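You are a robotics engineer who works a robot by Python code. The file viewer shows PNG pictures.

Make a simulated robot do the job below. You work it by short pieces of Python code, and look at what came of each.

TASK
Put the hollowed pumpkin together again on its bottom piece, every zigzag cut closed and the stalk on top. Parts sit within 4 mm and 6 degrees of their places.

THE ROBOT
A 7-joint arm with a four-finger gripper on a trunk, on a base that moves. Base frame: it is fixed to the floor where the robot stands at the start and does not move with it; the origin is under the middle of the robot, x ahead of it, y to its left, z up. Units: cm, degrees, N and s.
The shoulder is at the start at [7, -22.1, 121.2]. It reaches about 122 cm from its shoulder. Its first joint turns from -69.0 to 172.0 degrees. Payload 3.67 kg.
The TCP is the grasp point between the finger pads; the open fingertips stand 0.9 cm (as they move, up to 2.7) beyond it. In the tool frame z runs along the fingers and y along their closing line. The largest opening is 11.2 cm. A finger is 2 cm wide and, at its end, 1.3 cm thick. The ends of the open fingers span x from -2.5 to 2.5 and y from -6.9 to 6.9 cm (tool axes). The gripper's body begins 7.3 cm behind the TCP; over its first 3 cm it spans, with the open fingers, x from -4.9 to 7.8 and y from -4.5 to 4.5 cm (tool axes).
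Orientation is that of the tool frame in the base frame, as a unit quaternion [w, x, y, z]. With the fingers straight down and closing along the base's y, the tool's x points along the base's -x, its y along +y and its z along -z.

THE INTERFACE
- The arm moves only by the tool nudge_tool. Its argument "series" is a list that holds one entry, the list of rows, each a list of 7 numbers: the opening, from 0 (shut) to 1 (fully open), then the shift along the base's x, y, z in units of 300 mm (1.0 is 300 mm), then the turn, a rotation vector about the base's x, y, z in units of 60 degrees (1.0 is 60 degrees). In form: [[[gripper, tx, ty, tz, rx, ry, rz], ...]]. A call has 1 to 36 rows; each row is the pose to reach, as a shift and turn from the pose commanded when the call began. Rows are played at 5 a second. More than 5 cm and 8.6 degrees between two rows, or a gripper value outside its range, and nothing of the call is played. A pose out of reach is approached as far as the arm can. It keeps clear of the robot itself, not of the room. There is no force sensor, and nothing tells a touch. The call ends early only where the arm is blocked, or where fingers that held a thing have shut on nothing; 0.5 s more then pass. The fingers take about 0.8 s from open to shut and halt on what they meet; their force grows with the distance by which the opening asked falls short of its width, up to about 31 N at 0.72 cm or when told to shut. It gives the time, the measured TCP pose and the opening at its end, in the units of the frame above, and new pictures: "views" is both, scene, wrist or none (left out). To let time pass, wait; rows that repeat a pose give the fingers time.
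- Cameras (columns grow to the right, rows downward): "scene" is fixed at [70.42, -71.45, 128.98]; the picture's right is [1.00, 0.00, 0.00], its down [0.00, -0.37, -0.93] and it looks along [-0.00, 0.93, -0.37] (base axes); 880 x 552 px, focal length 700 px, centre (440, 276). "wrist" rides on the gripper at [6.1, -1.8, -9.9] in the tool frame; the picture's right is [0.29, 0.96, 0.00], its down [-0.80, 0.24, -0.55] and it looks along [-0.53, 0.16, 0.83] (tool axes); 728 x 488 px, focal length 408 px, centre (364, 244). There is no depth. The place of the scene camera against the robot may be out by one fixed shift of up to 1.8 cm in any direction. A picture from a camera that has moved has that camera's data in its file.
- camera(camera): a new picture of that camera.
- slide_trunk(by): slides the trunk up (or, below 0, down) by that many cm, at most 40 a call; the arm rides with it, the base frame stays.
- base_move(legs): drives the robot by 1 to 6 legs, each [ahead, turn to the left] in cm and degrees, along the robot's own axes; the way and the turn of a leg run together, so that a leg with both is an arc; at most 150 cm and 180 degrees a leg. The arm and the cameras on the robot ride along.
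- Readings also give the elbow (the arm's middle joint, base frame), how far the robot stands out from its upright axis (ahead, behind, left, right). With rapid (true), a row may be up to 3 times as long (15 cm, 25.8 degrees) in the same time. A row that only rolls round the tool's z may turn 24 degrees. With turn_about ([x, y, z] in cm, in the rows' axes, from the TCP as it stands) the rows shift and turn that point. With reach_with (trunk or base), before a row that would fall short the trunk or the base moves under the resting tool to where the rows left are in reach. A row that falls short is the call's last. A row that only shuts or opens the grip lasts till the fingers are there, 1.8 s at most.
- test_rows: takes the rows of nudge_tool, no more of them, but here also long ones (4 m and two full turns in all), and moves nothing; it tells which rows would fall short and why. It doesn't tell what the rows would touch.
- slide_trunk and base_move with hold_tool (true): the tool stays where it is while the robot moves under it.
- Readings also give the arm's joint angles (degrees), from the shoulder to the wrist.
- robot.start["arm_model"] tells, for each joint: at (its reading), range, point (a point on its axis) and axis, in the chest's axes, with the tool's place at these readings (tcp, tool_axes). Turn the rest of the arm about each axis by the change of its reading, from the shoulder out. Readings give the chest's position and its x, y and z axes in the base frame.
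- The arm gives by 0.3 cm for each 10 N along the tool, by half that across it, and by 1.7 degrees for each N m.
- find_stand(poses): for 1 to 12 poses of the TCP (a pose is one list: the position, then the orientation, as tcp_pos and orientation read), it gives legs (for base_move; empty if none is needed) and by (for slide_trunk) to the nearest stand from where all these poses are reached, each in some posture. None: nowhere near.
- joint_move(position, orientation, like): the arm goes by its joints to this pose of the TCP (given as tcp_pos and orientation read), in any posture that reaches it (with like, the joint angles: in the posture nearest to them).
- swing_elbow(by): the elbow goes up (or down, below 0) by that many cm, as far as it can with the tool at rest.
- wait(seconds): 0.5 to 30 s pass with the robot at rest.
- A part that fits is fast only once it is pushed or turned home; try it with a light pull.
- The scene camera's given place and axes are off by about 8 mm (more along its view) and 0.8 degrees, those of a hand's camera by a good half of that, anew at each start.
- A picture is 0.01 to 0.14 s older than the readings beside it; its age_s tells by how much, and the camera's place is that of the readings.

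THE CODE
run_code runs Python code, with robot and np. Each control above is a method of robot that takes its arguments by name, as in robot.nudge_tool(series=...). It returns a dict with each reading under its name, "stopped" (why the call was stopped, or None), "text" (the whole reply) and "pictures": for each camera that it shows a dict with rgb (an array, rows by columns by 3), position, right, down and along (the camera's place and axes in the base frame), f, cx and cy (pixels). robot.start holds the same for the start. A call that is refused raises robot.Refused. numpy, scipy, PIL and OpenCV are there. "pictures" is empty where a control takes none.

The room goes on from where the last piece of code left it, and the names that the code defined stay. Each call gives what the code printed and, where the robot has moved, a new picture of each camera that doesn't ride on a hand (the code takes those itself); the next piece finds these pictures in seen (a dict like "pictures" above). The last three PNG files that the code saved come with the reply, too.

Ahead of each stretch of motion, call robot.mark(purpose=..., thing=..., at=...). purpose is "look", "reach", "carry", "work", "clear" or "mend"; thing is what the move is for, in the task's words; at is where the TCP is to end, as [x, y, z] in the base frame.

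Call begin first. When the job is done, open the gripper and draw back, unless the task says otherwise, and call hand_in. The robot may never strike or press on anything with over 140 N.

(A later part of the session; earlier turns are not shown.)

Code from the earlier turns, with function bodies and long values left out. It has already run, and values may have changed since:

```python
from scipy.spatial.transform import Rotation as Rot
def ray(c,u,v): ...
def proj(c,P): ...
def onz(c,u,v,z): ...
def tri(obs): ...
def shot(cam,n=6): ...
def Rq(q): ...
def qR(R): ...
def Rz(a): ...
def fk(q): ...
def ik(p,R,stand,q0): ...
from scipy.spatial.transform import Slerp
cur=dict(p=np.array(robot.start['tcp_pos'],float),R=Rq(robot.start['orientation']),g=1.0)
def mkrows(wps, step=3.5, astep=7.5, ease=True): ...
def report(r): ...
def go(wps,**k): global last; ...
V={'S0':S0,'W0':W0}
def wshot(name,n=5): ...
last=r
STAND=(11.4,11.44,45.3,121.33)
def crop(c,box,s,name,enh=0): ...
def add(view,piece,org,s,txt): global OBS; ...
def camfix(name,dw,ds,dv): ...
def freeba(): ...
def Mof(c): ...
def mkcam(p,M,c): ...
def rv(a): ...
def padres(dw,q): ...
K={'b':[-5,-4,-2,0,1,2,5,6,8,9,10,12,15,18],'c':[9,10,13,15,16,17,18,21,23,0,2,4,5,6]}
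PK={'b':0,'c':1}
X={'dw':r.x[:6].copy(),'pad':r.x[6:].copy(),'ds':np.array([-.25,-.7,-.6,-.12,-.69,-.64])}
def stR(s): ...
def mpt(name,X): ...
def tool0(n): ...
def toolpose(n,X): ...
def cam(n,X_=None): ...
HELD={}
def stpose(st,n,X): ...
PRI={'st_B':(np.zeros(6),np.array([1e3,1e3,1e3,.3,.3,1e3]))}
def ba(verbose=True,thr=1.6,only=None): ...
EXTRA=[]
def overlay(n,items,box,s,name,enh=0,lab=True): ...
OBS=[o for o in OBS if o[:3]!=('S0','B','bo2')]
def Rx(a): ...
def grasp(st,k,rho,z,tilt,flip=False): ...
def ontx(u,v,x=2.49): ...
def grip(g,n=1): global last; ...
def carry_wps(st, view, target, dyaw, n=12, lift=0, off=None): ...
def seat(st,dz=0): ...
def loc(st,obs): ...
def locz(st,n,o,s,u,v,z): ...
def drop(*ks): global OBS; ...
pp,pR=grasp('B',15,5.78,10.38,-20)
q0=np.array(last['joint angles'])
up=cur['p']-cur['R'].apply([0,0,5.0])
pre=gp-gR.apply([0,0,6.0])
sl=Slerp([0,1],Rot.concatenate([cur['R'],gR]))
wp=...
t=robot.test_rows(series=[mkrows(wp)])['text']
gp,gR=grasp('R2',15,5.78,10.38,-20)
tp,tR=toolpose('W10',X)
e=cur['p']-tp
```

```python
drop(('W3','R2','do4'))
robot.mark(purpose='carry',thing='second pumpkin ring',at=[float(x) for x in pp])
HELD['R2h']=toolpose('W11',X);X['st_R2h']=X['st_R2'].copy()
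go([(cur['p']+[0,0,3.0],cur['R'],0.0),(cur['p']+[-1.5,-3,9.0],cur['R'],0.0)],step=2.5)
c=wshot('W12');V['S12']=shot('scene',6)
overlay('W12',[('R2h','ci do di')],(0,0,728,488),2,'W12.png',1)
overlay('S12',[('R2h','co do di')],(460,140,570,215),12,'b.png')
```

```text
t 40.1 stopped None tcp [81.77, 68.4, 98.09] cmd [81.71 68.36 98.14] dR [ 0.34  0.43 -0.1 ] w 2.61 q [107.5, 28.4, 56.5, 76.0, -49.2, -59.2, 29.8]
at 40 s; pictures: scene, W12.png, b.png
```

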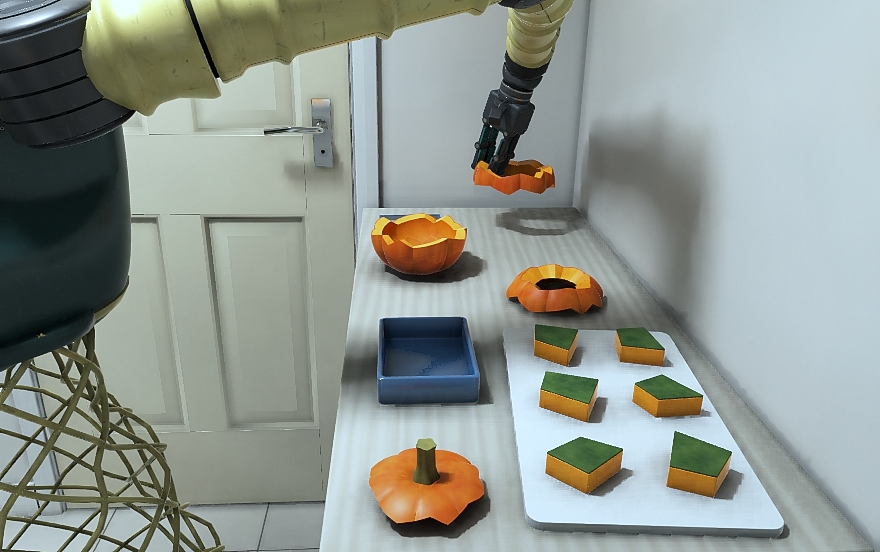

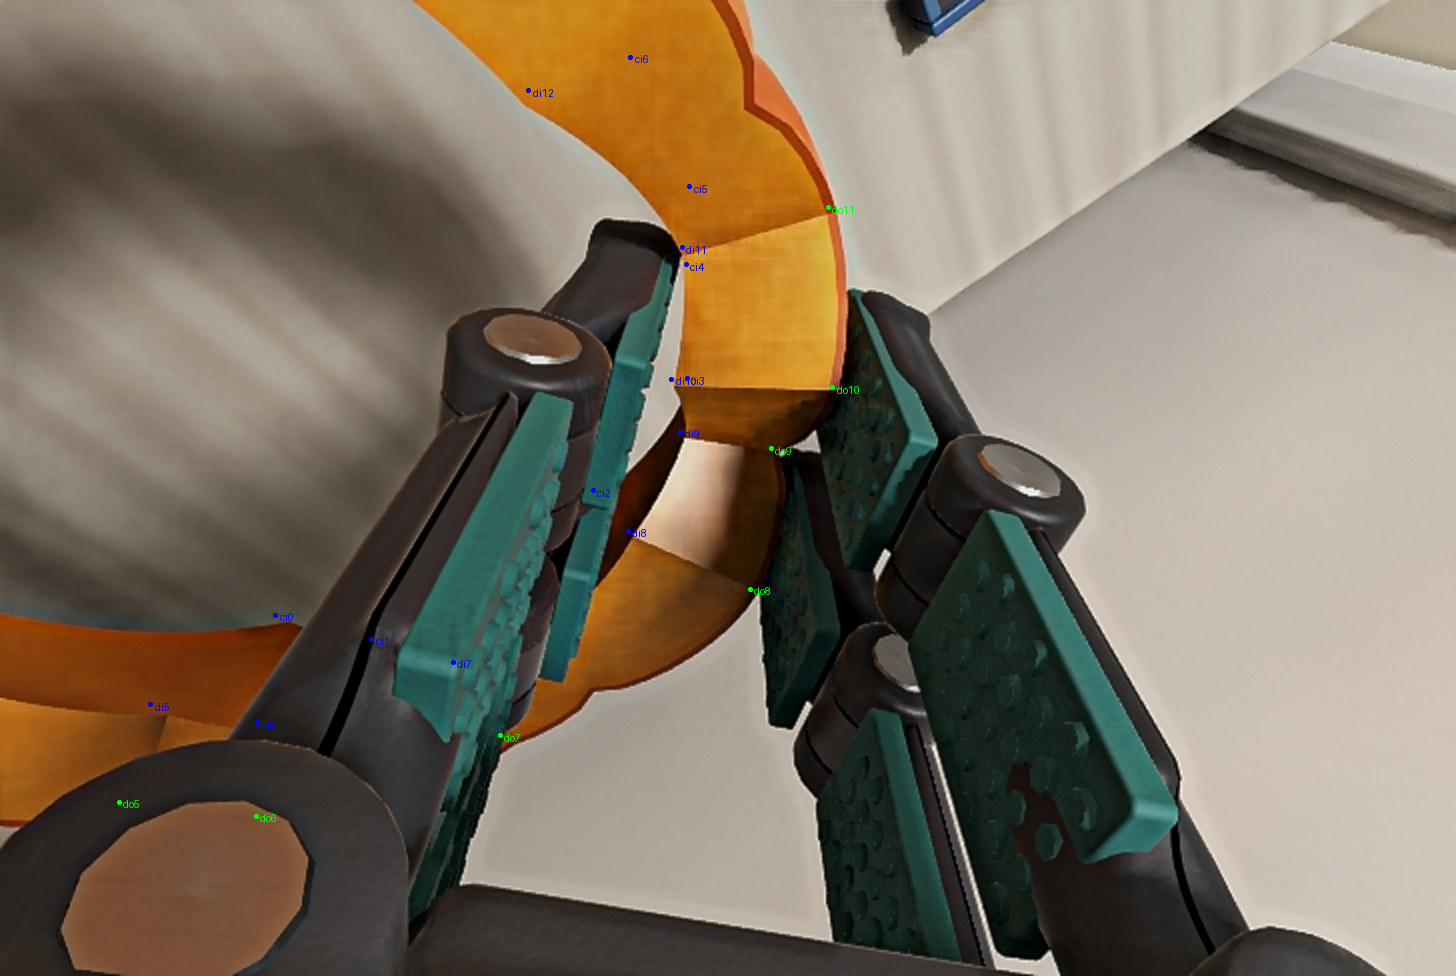

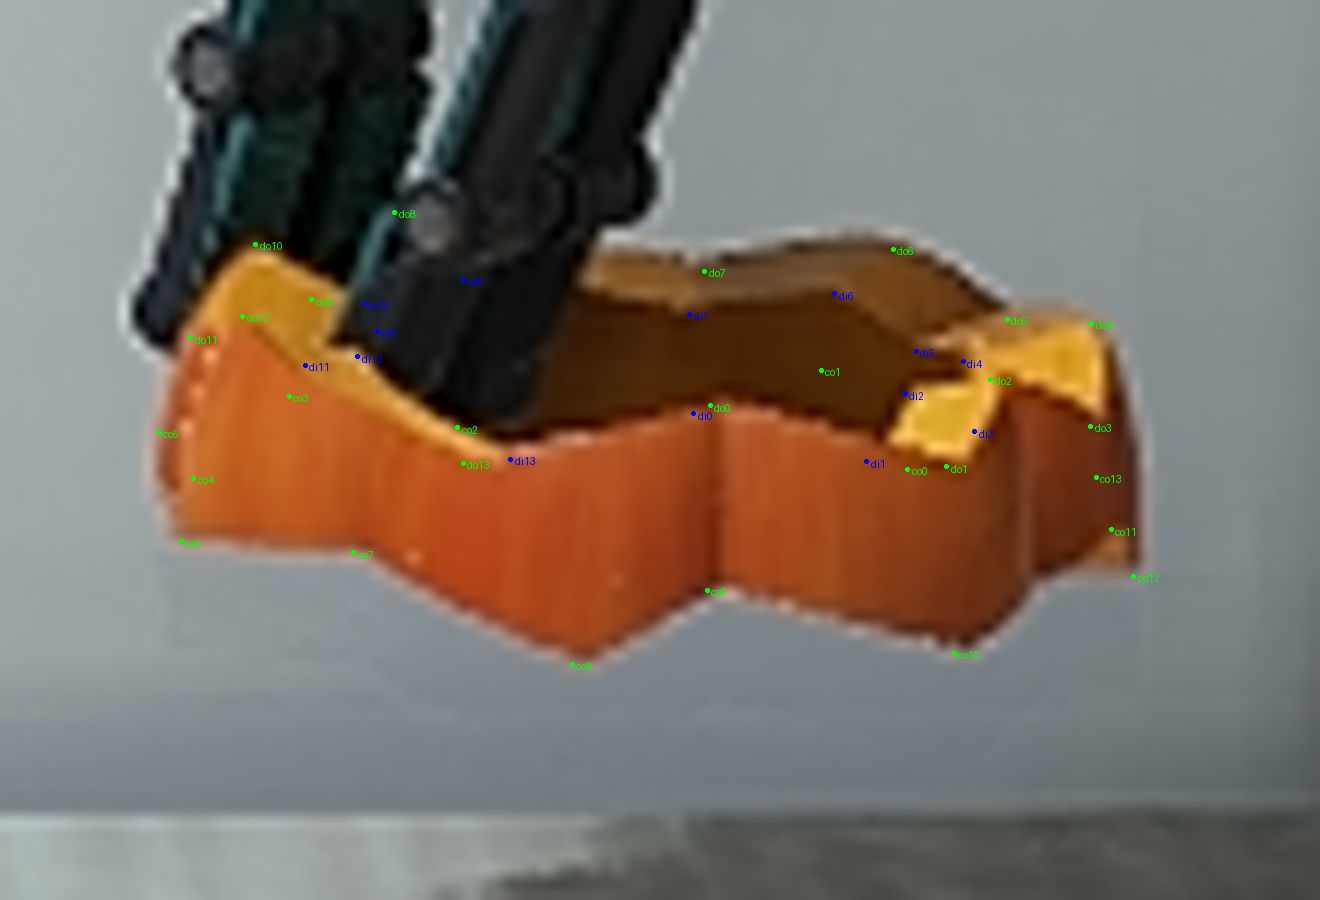

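```python
add('W12','R2h',(0,0),2,'di12 527 106;di11 682 256;do11 829 214;di10 675 387;do10 835 390;di9 685 438;do9 774 451;di8 634 537;do8 753 591;di5 167 716;ci0 290 622')
add('S12','R2h',(460,140),12,'co7 360 550;co8 585 663;co9 721 588;co10 968 650;co12 1138 572;do0 722 404;do1 966 462;do2 1003 380;do3 1101 421;do10 255 245')
ba(only=['R2h'])
wp=carry_wps('R2h','W12',seat('B',2.2),80,lift=0.8)
t=robot.test_rows(series=[mkrows(wp)])['text'];print(wp[-1][0],t)
if t.startswith('every row'):
    go(wp)
    c=wshot('W13');V['S13']=shot('scene',6)
    overlay('W13',[('R2h','ci di do'),('B','ci bi')],(0,0,728,488),2,'W13.png',1)
    overlay('S13',[('R2h','co do'),('B','co')],(355,175,485,280),10,'b.png',lab=False)
```

```text
st_R2h [ 87.57  67.7   78.75  -0.01   0.01 -86.92] sd [0.03 0.06 0.07 0.27 0.18 0.12]
W12 R2h rms 0.43 []
S12 R2h rms 0.20 []
[63.38 37.66 97.6 ] every row is in reach
t 42.9 stopped None tcp [63.38, 37.71, 97.61] cmd [63.38 37.66 97.6 ] dR [-0.15  0.68  0.06] w 2.61 q [114.3, 48.9, 56.9, 120.3, -62.6, -77.1, -22.1]
at 43 s; pictures: scene, W13.png, b.png
```

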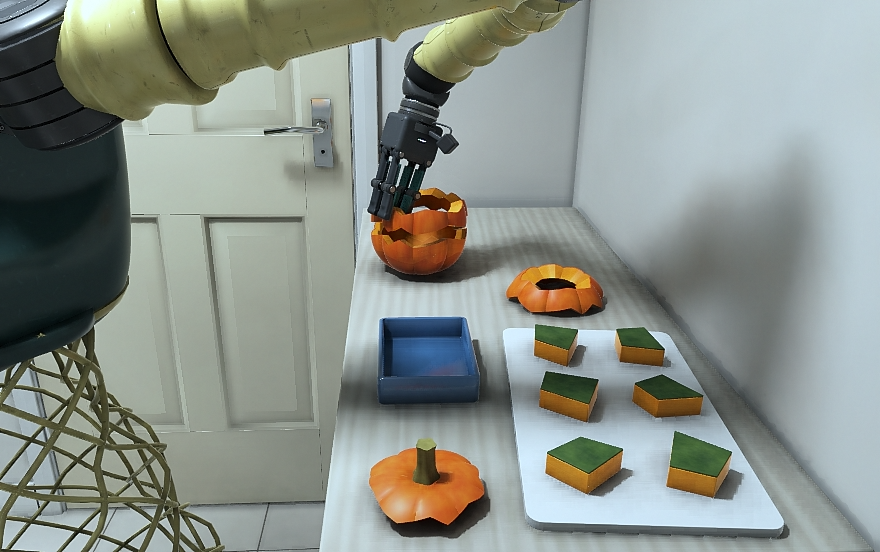

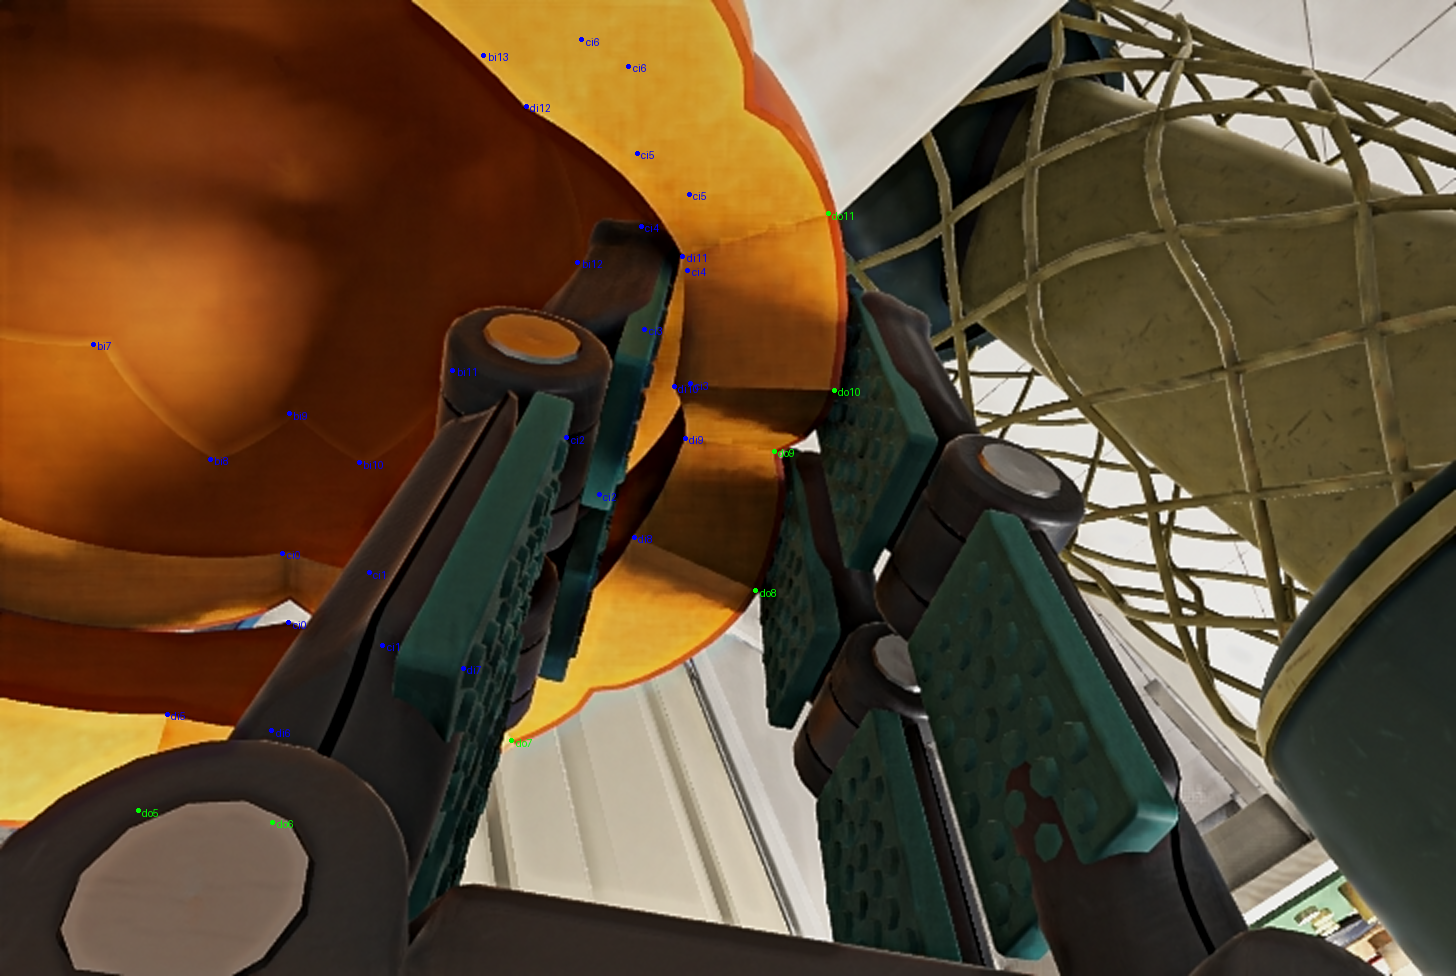

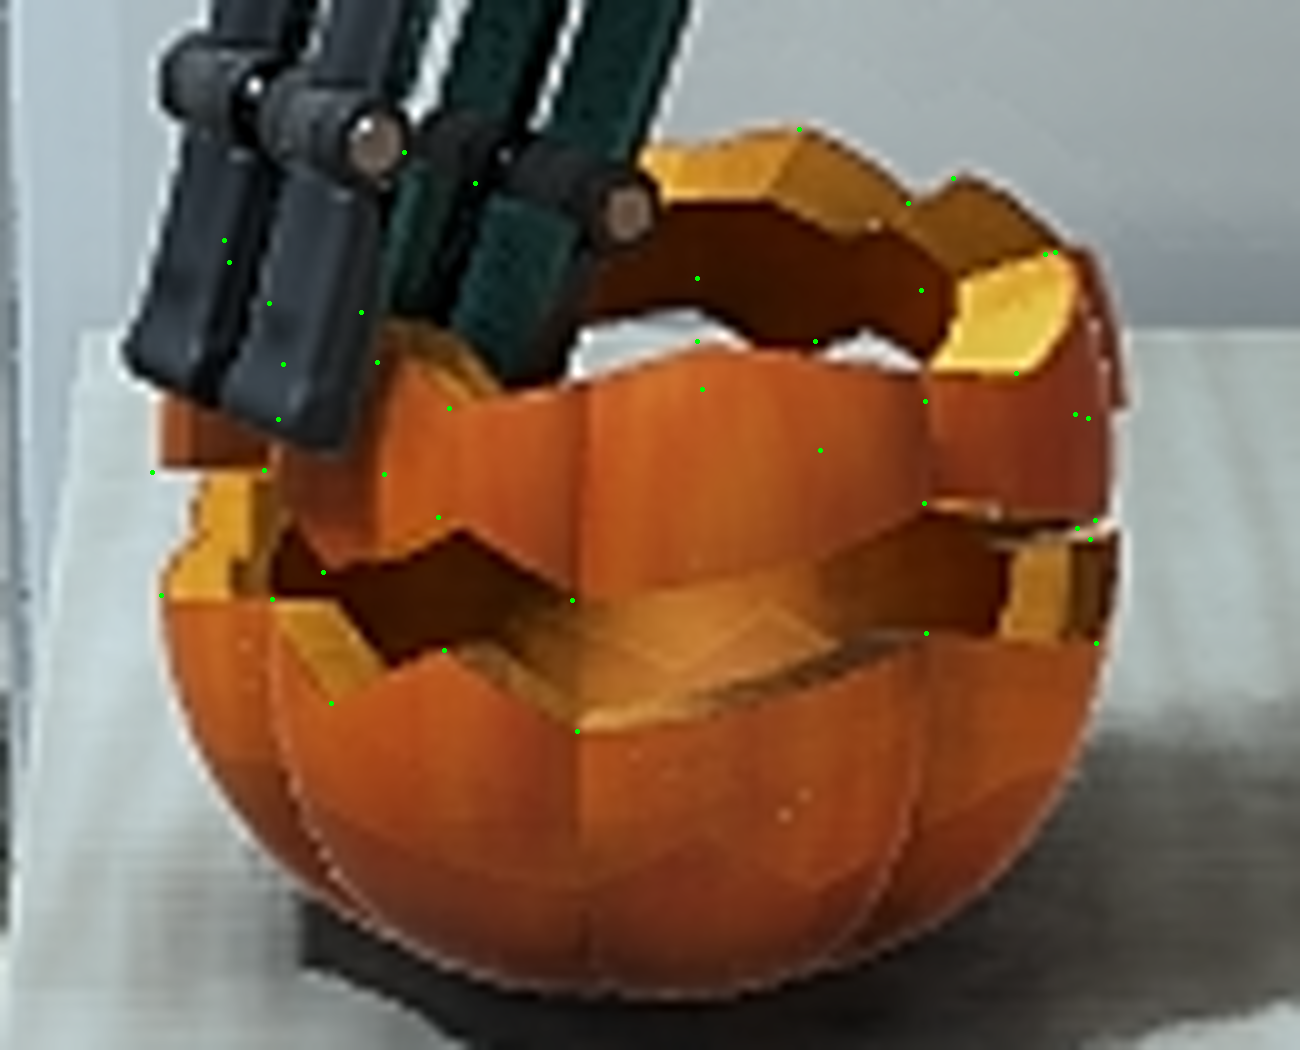

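```python
X['st_P']=X['st_B'].copy()
EXTRA.append((['st_P','st_B'],lambda X:(X['st_P']-X['st_B'])/[.1,.1,.05,.3,.3,.5]))
add('W13','P',(0,0),2,'bi7 99 344;bi8 214 460;bi9 295 414;bi10 364 462;ci0 287 555;co0 289 598')
add('S13','P',(355,175),10,'co6 579 731;co4 331 704;co7 926 633;co3 273 600;co2 163 597')
add('S13','R2h',(355,175),10,'co6 581 601;co7 930 506;co2 160 470;co3 271 469;do4 805 128;do2 960 176;do13 1023 375')
ba(only=['R2h','P'])
p0,R0=stpose('R2h','W13',X);p1,R1_=seat('P');print(p1+R1_.apply([0,0,7])-p0-R0.apply([0,0,7]),np.degrees((R1_*R0.inv()).as_rotvec()))
wp=carry_wps('R2h','W13',seat('P',1.3),0,n=1)+carry_wps('R2h','W13',seat('P',0.0),0,n=1)
go(wp,step=0.6)
c=wshot('W14');V['S14']=shot('scene',6)
overlay('W14',[('R2h','ci di do'),('P','ci bi')],(0,0,728,488),2,'W14.png',1,lab=False)
crop(V['S14'],(355,175,485,280),10,'b.png')
```

```text
st_P [67.79 41.46 84.92  0.09  0.13 -6.72] sd [0.04 0.06 0.07 0.24 0.23 0.23]
st_R2h [ 87.58  67.67  78.78  -0.02  -0.01 -86.93] sd [0.03 0.05 0.06 0.21 0.16 0.11]
W12 R2h rms 0.43 []
S12 R2h rms 0.21 []
W13 P rms 0.38 []
S13 P rms 0.10 []
S13 R2h rms 0.15 []
[ 0.01  0.14 -2.18] [ 0.58 -0.18 -0.16]
t 44.3 stopped None tcp [63.44, 37.87, 95.46] cmd [63.37 37.78 95.37] dR [-0.18  0.14 -0.04] w 2.61 q [112.3, 48.7, 56.5, 120.2, -65.1, -75.3, -21.6]
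at 44 s; pictures: scene, W14.png, b.png
```

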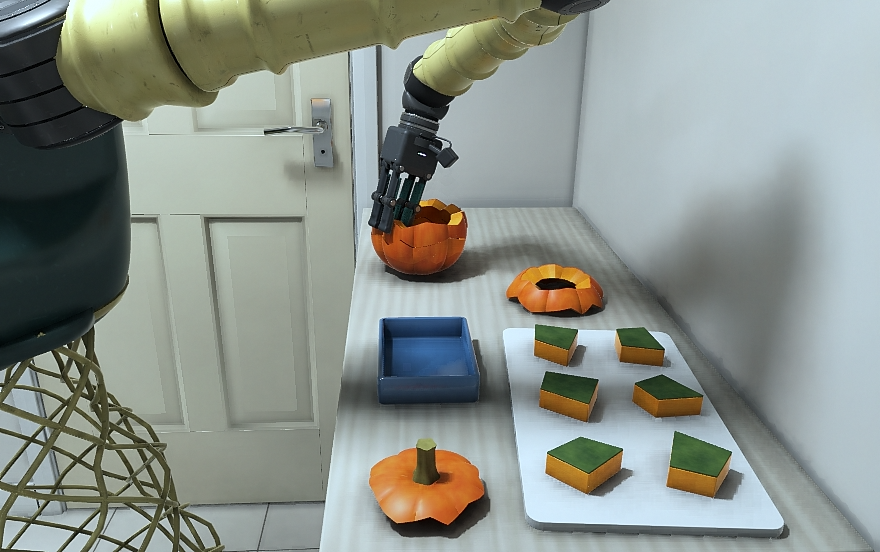

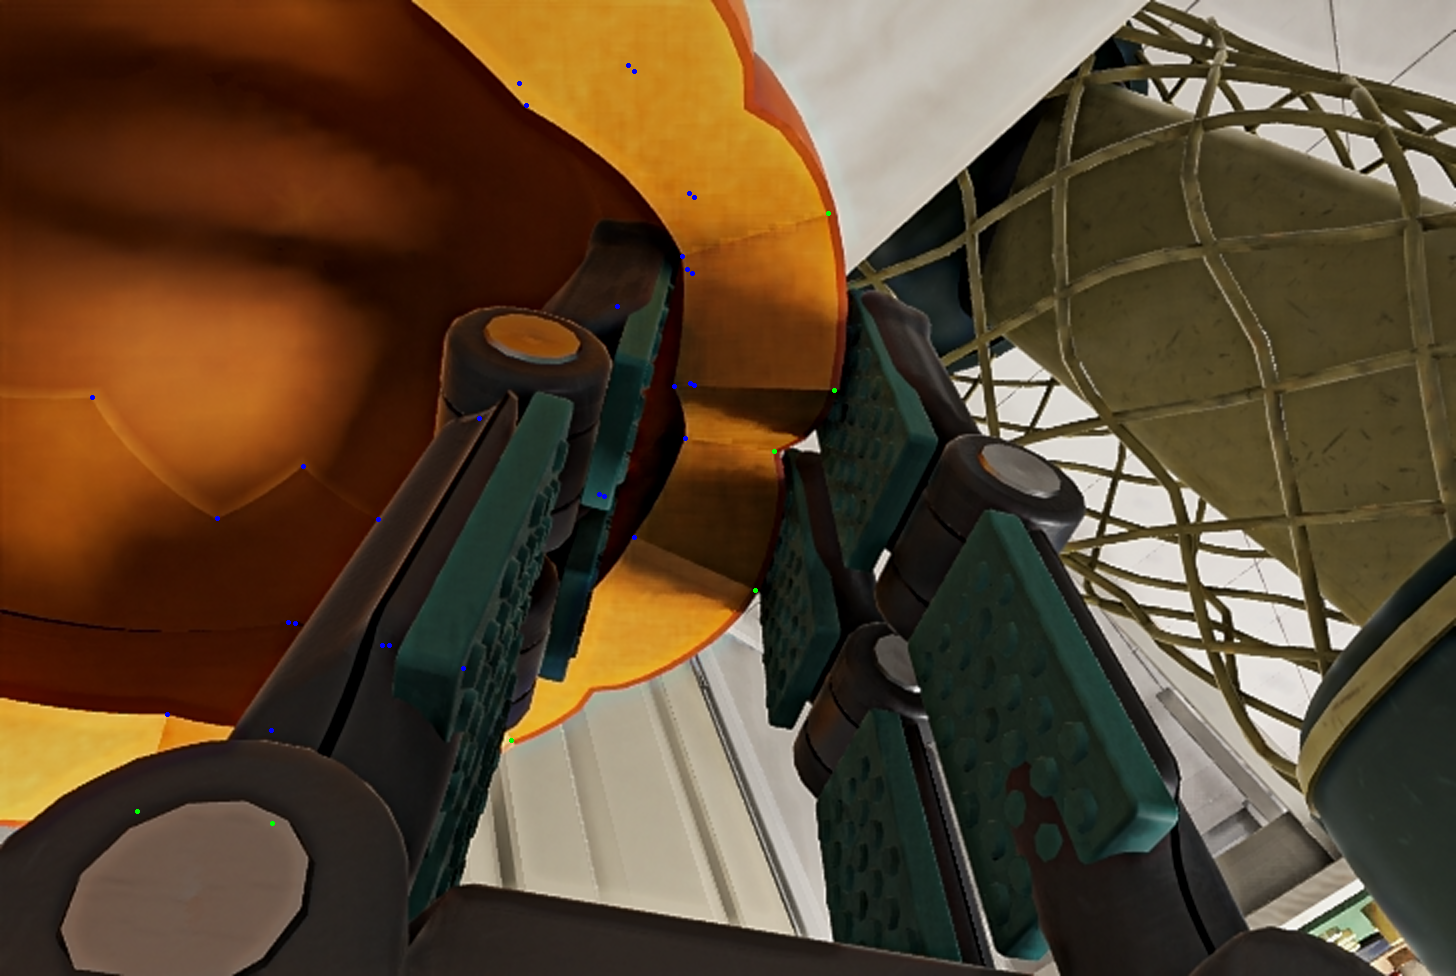

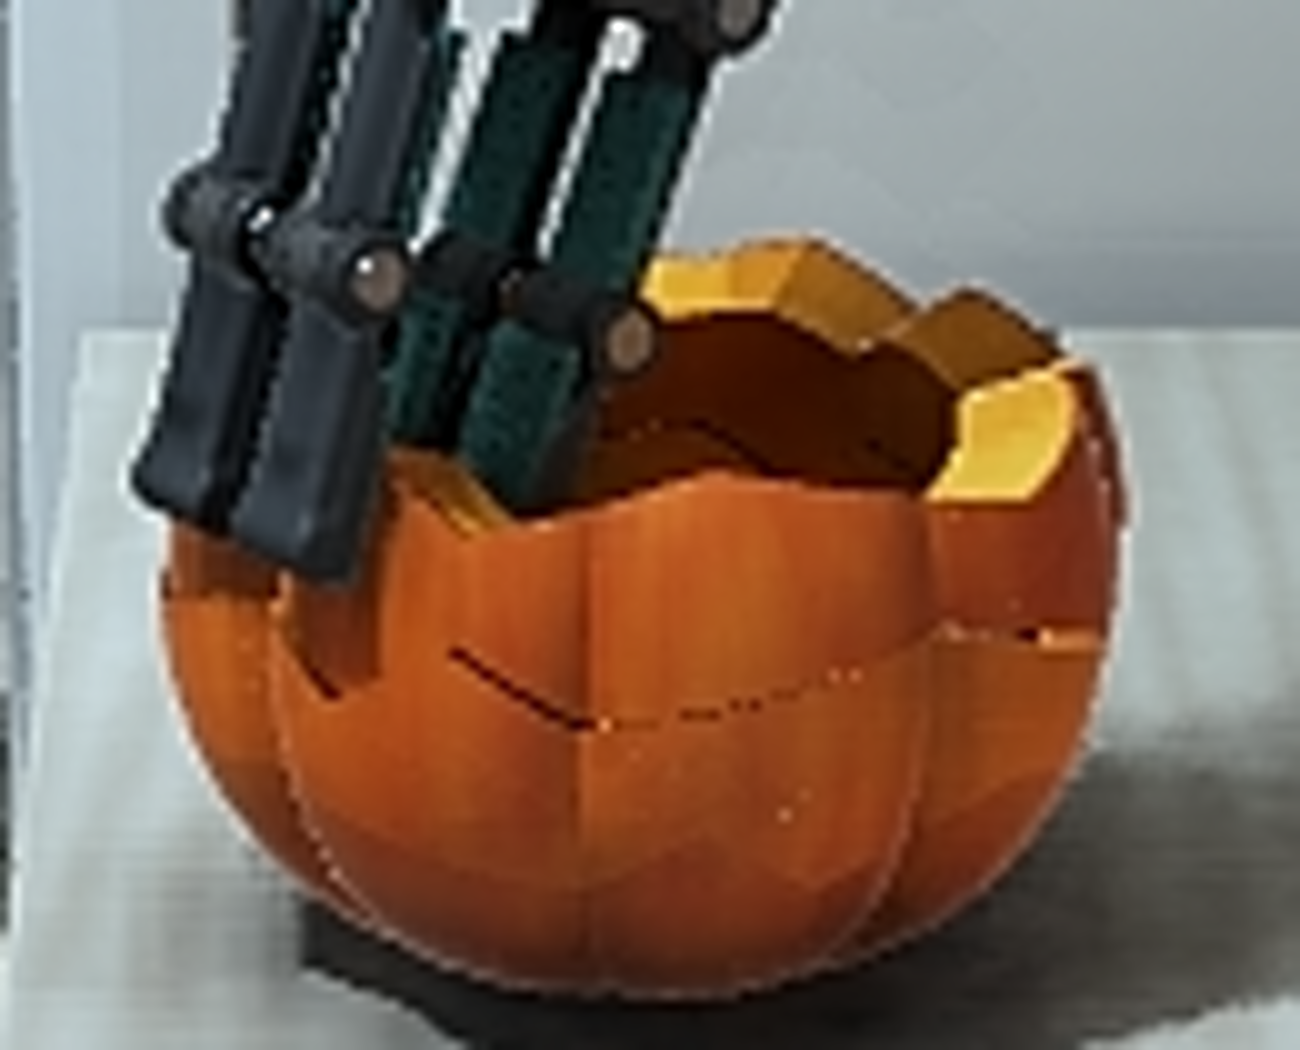

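```python
up=cur['p']-cur['R'].apply([0,0,5.0])
robot.mark(purpose='clear',thing='second pumpkin ring',at=[float(x) for x in up])
grip(0.38,3)
V['S15']=shot('scene',8);c=wshot('W15')
crop(V['S15'],(500,255,610,322),12,'a.png')
crop(V['W7'],(485,0,728,260),4,'b.png',1.5)
crop(V['W0'],(295,315,420,415),10,'c.png',1)
```

```text
t 45.0 stopped None tcp [63.42, 37.85, 95.42] cmd [63.37 37.78 95.37] dR [-0.21  0.13 -0.19] w 4.25 q [112.3, 48.7, 56.5, 120.3, -65.1, -75.2, -21.5]
at 45 s; pictures: scene, a.png, b.png, c.png
```

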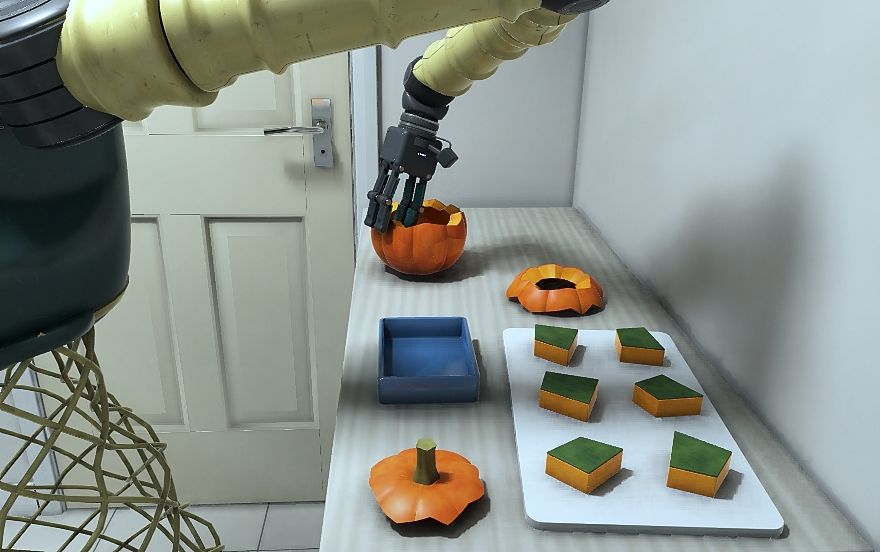

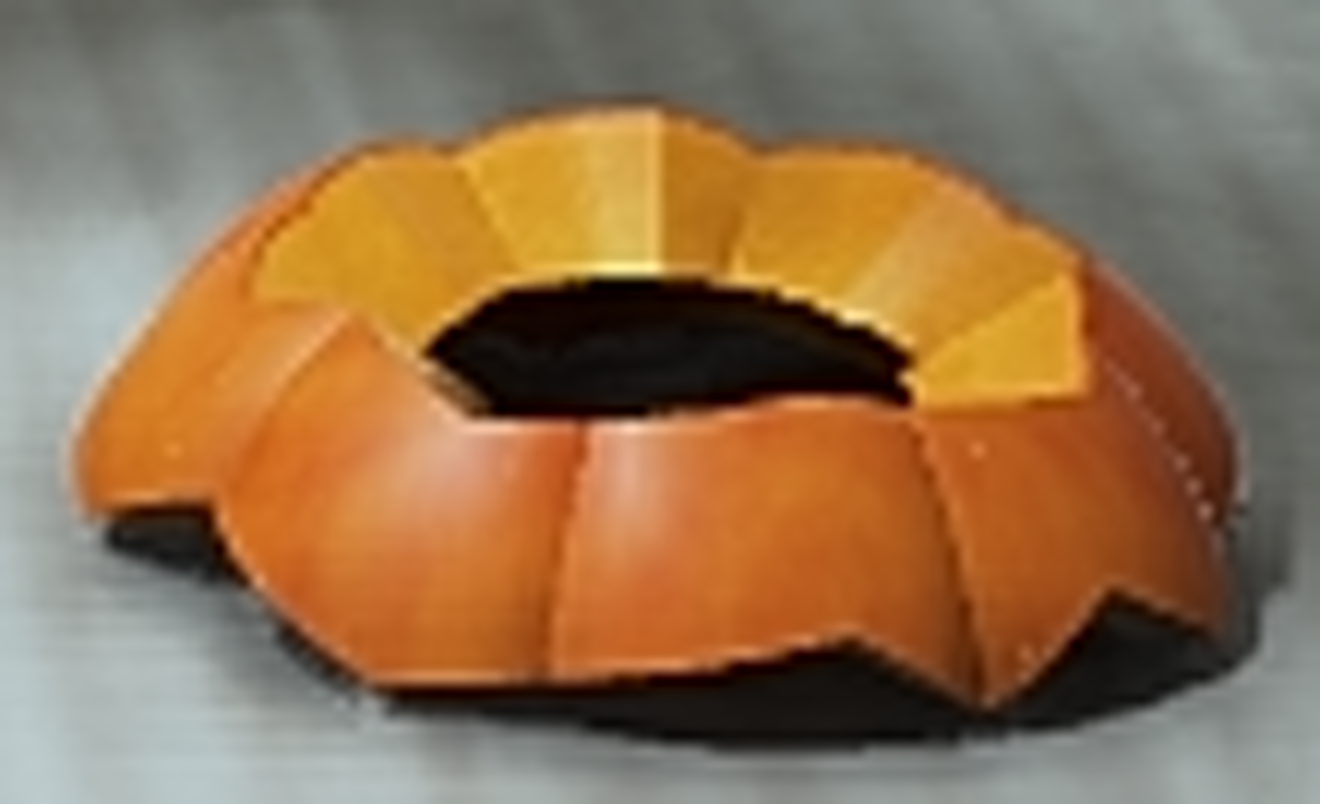

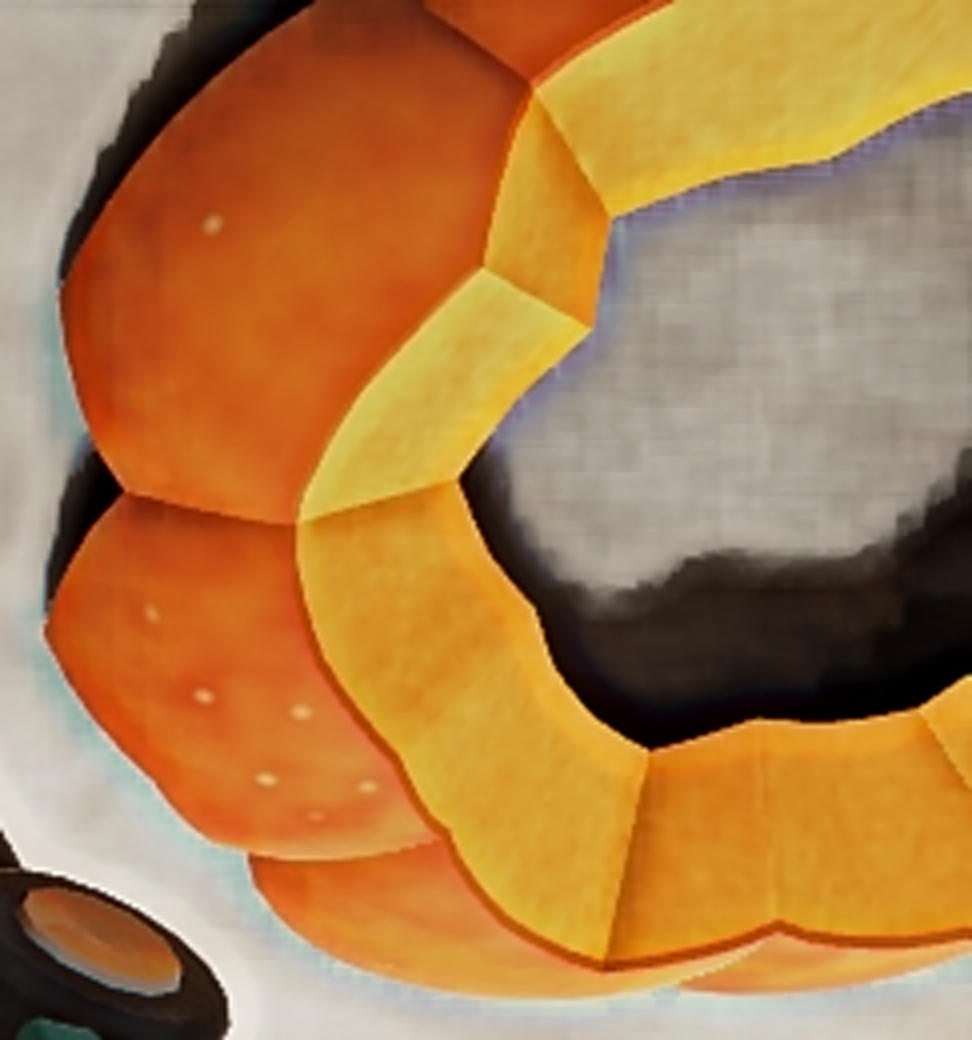

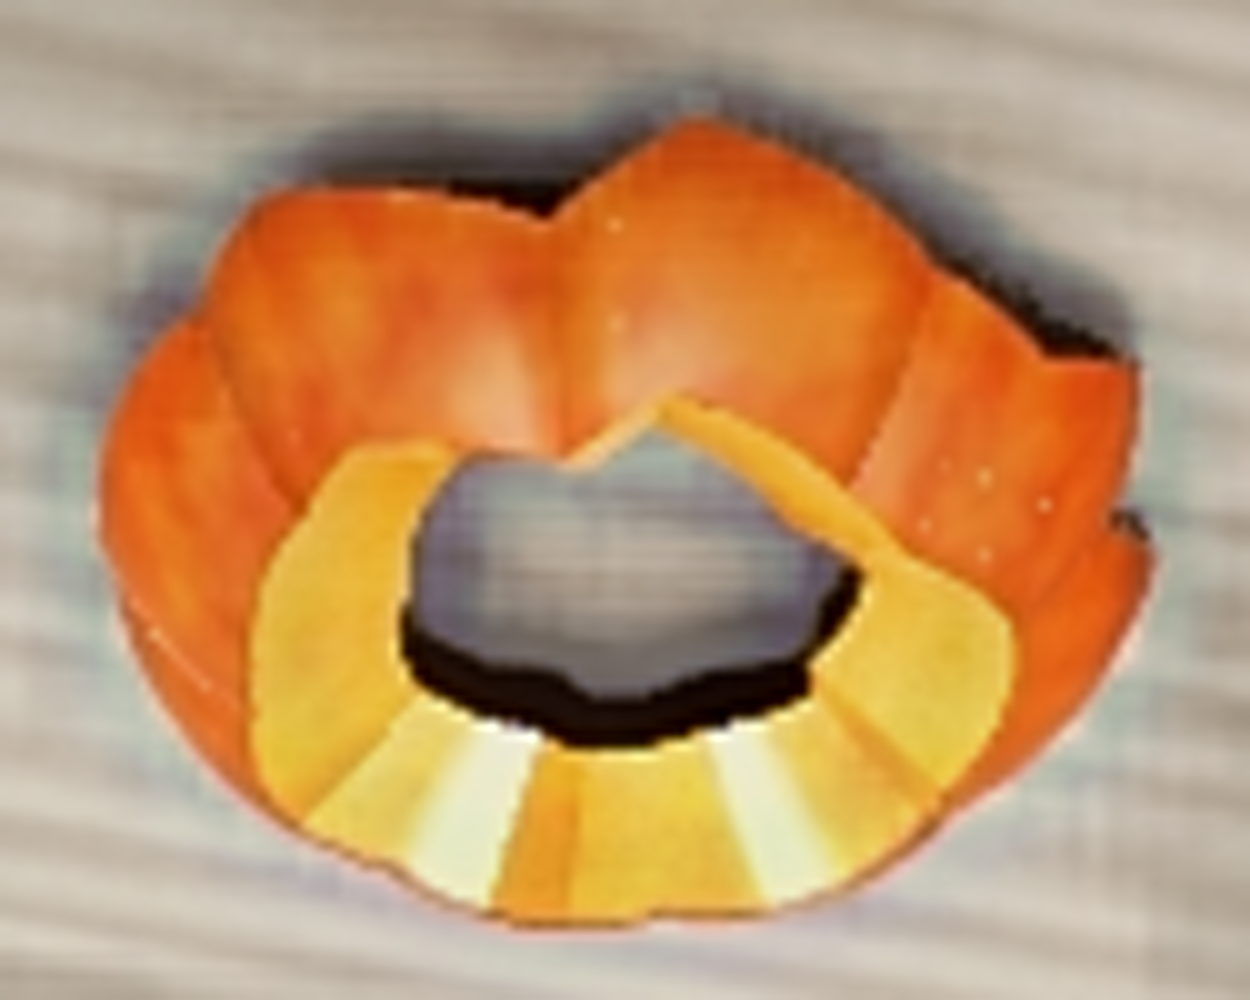

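```python
K['e']=[0,1,3,5,8,9,11,14,17,19,20,22];PK['e']=1
X['cut_e']=np.array([3.2,11.2,3.6,10.9,4.9,12.6,5.6,12.2,4.6,12.4,5.3,12.0])
X['st_R3']=np.array([89,28.9,76,0,0,72.])
PRI['st_R3']=(np.array([0,0,84.9-8.91,0,0,0]),np.array([1e3,1e3,.2,.3,.3,1e3]))
add('S15','R3',(500,255),12,'do6 215 503;do7 375 690;do8 850 638;do9 988 712;do10 1110 590;do11 1222 635;eo0 752 155;ei0 728 277;eo1 660 105;ei1 660 275;eo2 458 152;ei2 520 280;eo8 1090 395;eo6 478 418;eo5 352 315;eo4 250 298')
add('W7','R3',(485,0),4,'do1 60 290;do2 124 491;do3 45 633;eo0 533 88;ei0 612 217;eo1 482 268;ei1 592 327;eo2 298 522;ei2 458 481;ei3 537 610;eo4 606 968;ei4 649 750;eo5 778 927;ei5 760 718;ei6 920 708;ei11 830 160')
add('W0','R3',(295,315),10,'do6 548 218;do5 700 117;do4 1048 358;do3 1137 365;eo0 938 805;ei0 815 670;eo11 775 905;ei11 705 738;eo10 565 918;ei10 580 750;eo9 492 908;ei9 540 740;eo8 300 825;ei8 420 690;eo4 668 397;eo5 568 462')
add('W5','R3',(0,0),2,'do2 1027 258;do3 985 333;eo0 1266 20;ei0 1308 101;eo1 1234 129;ei1 1297 163;eo2 1125 276;ei2 1218 252;eo4 1300 527;ei4 1324 403;eo5 1398 508;ei5 1386 387')
ba(only=['R3','cut_e','cut_d'])
overlay('S15',[('R3','do eo ei')],(500,255,610,322),12,'a.png')
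overlay('S15',[('P','co do')],(355,175,485,280),10,'b.png',lab=False)
crop(V['S15'],(360,430,495,535),10,'c.png')
```

```text
cut_d [ 5.17  9.72  5.74  8.92  7.23 10.44  7.72  9.27  6.83 10.26  7.21  9.19] sd 
cut_e [ 2.95 11.15  3.5  10.9   4.96 12.72  5.71 12.22  4.88 12.55  5.44 12.02] sd 
st_R3 [89.43 29.08 75.99  0.29  0.15 69.03] sd [0.05 0.06 0.07 0.2  0.17 0.11]
S15 R3 rms 0.37 []
W7 R3 rms 0.46 []
W0 R3 rms 0.77 [('ei0', array([0.3, 2.4])), ('eo11', array([-2. ,  0.6]))]
W5 R3 rms 0.61 [('eo0', array([-0.4,  1.9]))]
at 45 s; pictures: a.png, b.png, c.png
```

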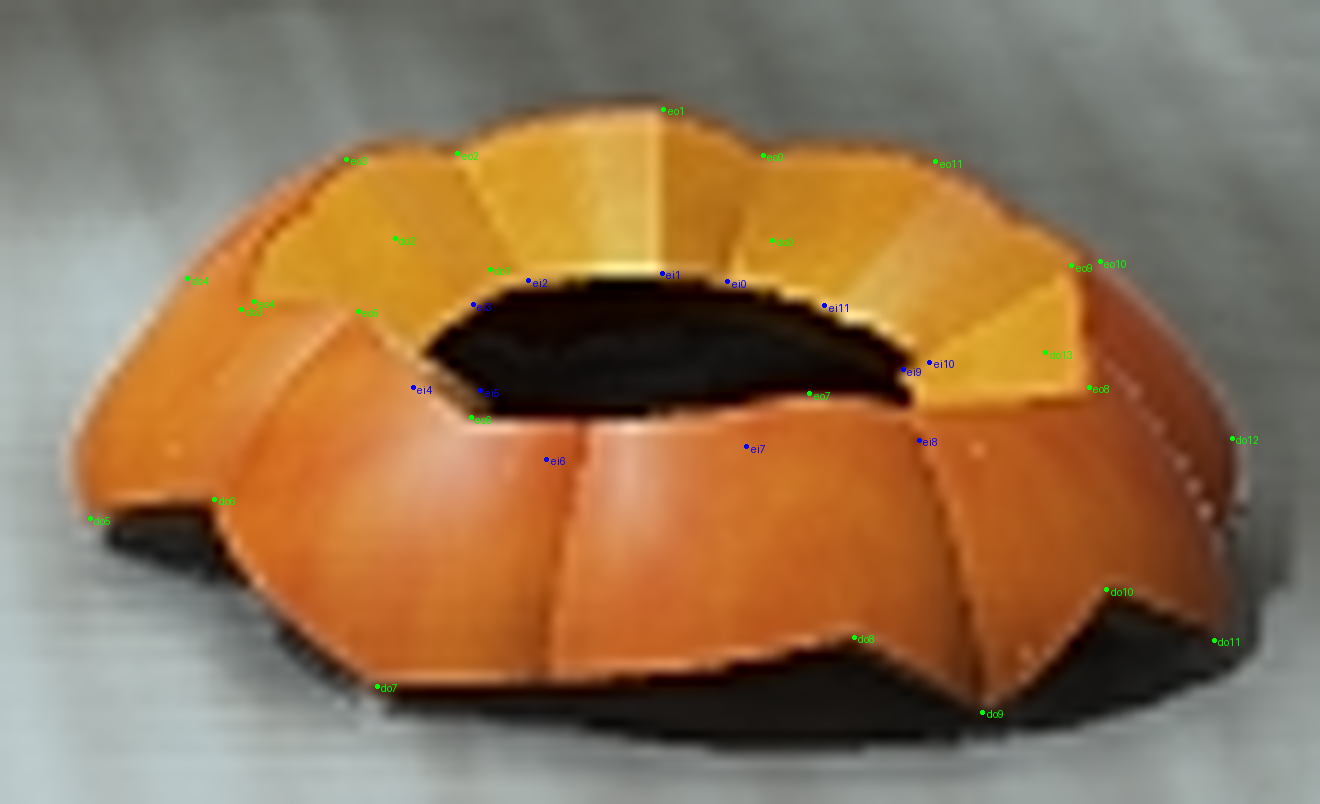

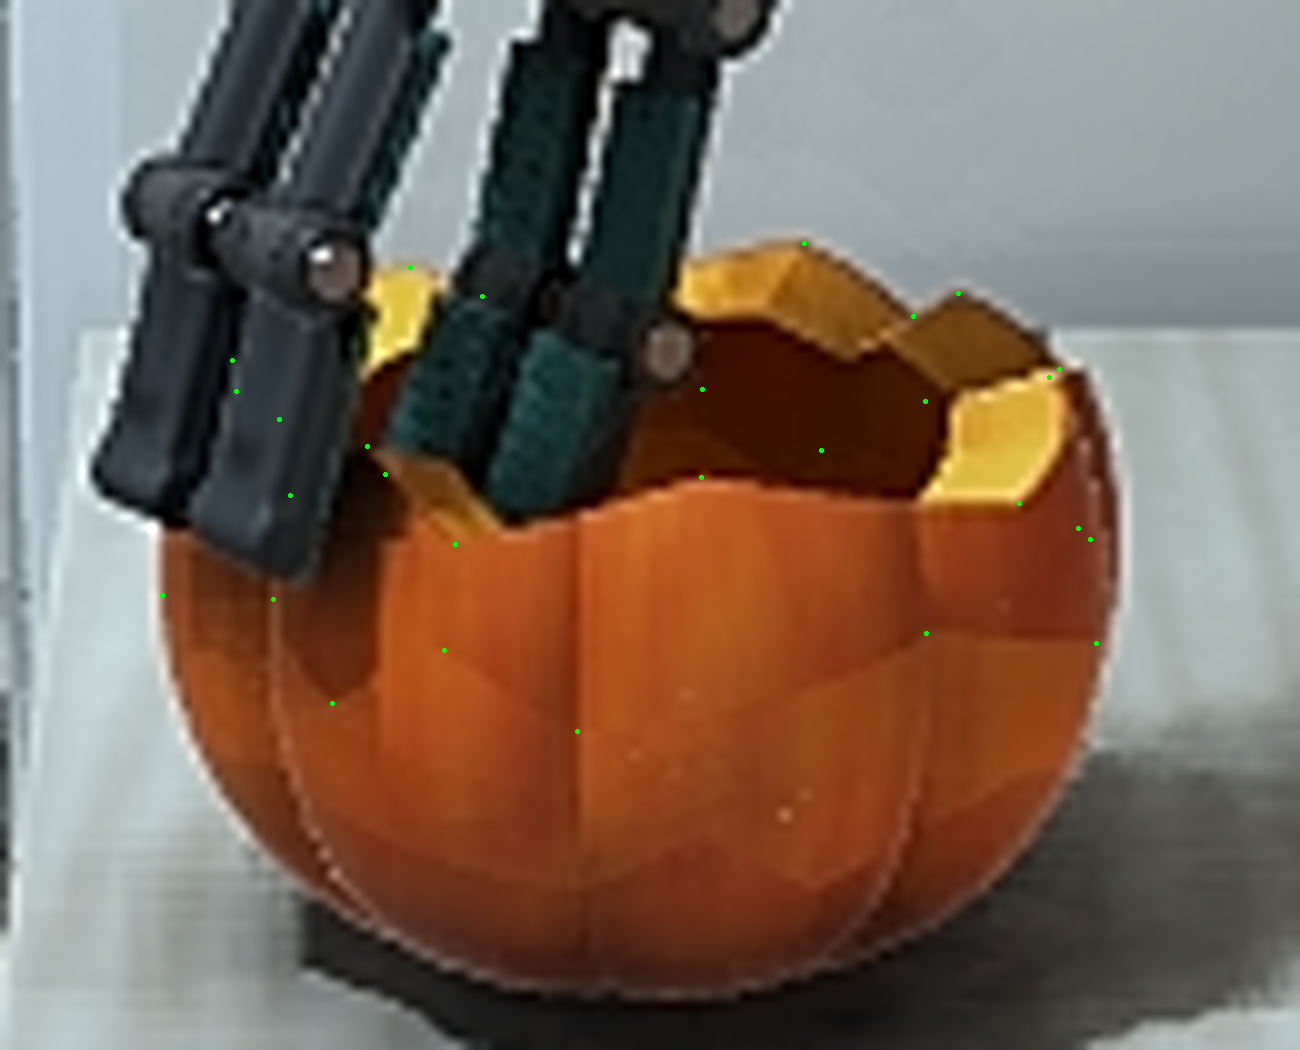

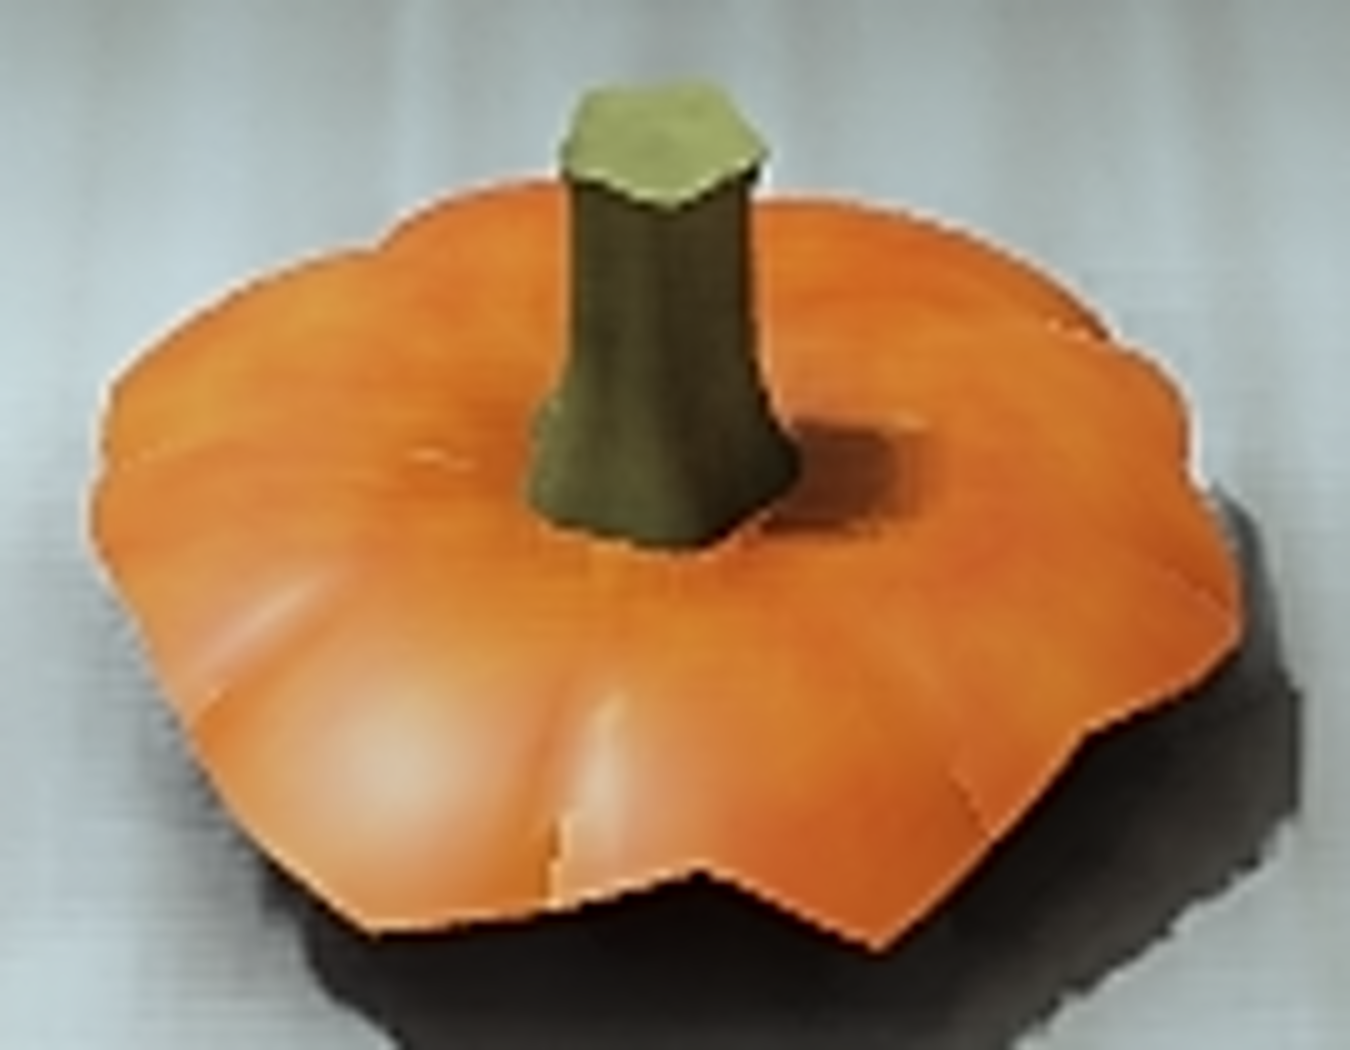

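```python
G3=(14,2.90,13.50,-32)
gp,gR=grasp('R3',*G3);pp,pR=grasp('P',*G3)
q0=np.array(last['joint angles']);print(gp,ik(gp,gR,STAND,q0));print(pp,ik(pp,pR,STAND,q0))
pre=gp-gR.apply([0,0,6.0])
up=cur['p']-cur['R'].apply([0,0,5.0])
sl=Slerp([0,1],Rot.concatenate([cur['R'],gR]))
wp=[(up,cur['R'],0.38),([69,38,102],sl(0.12),0.40),([84,32,100.5],sl(0.8),0.42),([88.3,30.5,97.8],sl(0.96),0.42),(pre,gR,0.42)]
t=robot.test_rows(series=[mkrows(wp)])['text'];print(t,pre)
if t.startswith('every row'):
    robot.mark(purpose='reach',thing='third pumpkin ring',at=[float(x) for x in gp])
    go(wp);c=wshot('W16');V['S16']=shot('scene',4)
    overlay('W16',[('R3','do eo ei')],(0,0,728,488),2,'W16.png',1)
    overlay('S16',[('R3','do eo'),('P','do di')],(355,175,615,325),5,'b.png',lab=False)
```

```text
[89.92 26.15 89.47] (array([114.09,  51.1 ,  41.08, 102.53, -86.09, -89.61, -99.9 ]), np.float64(0.0010517067964370117))
[65.16 40.31 98.43] (array([110.5 ,  48.58,  58.85, 111.54, -50.46, -78.95, -18.59]), np.float64(0.00022131494362222592))
every row is in reach [89.44 29.27 94.58]
t 48.1 stopped None tcp [89.69, 29.32, 94.71] cmd [89.44 29.27 94.58] dR [-0.34  0.01 -0.13] w 4.51 q [113.8, 50.7, 48.1, 101.1, -84.5, -96.6, -100.2]
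at 48 s; pictures: scene, W16.png, b.png
```

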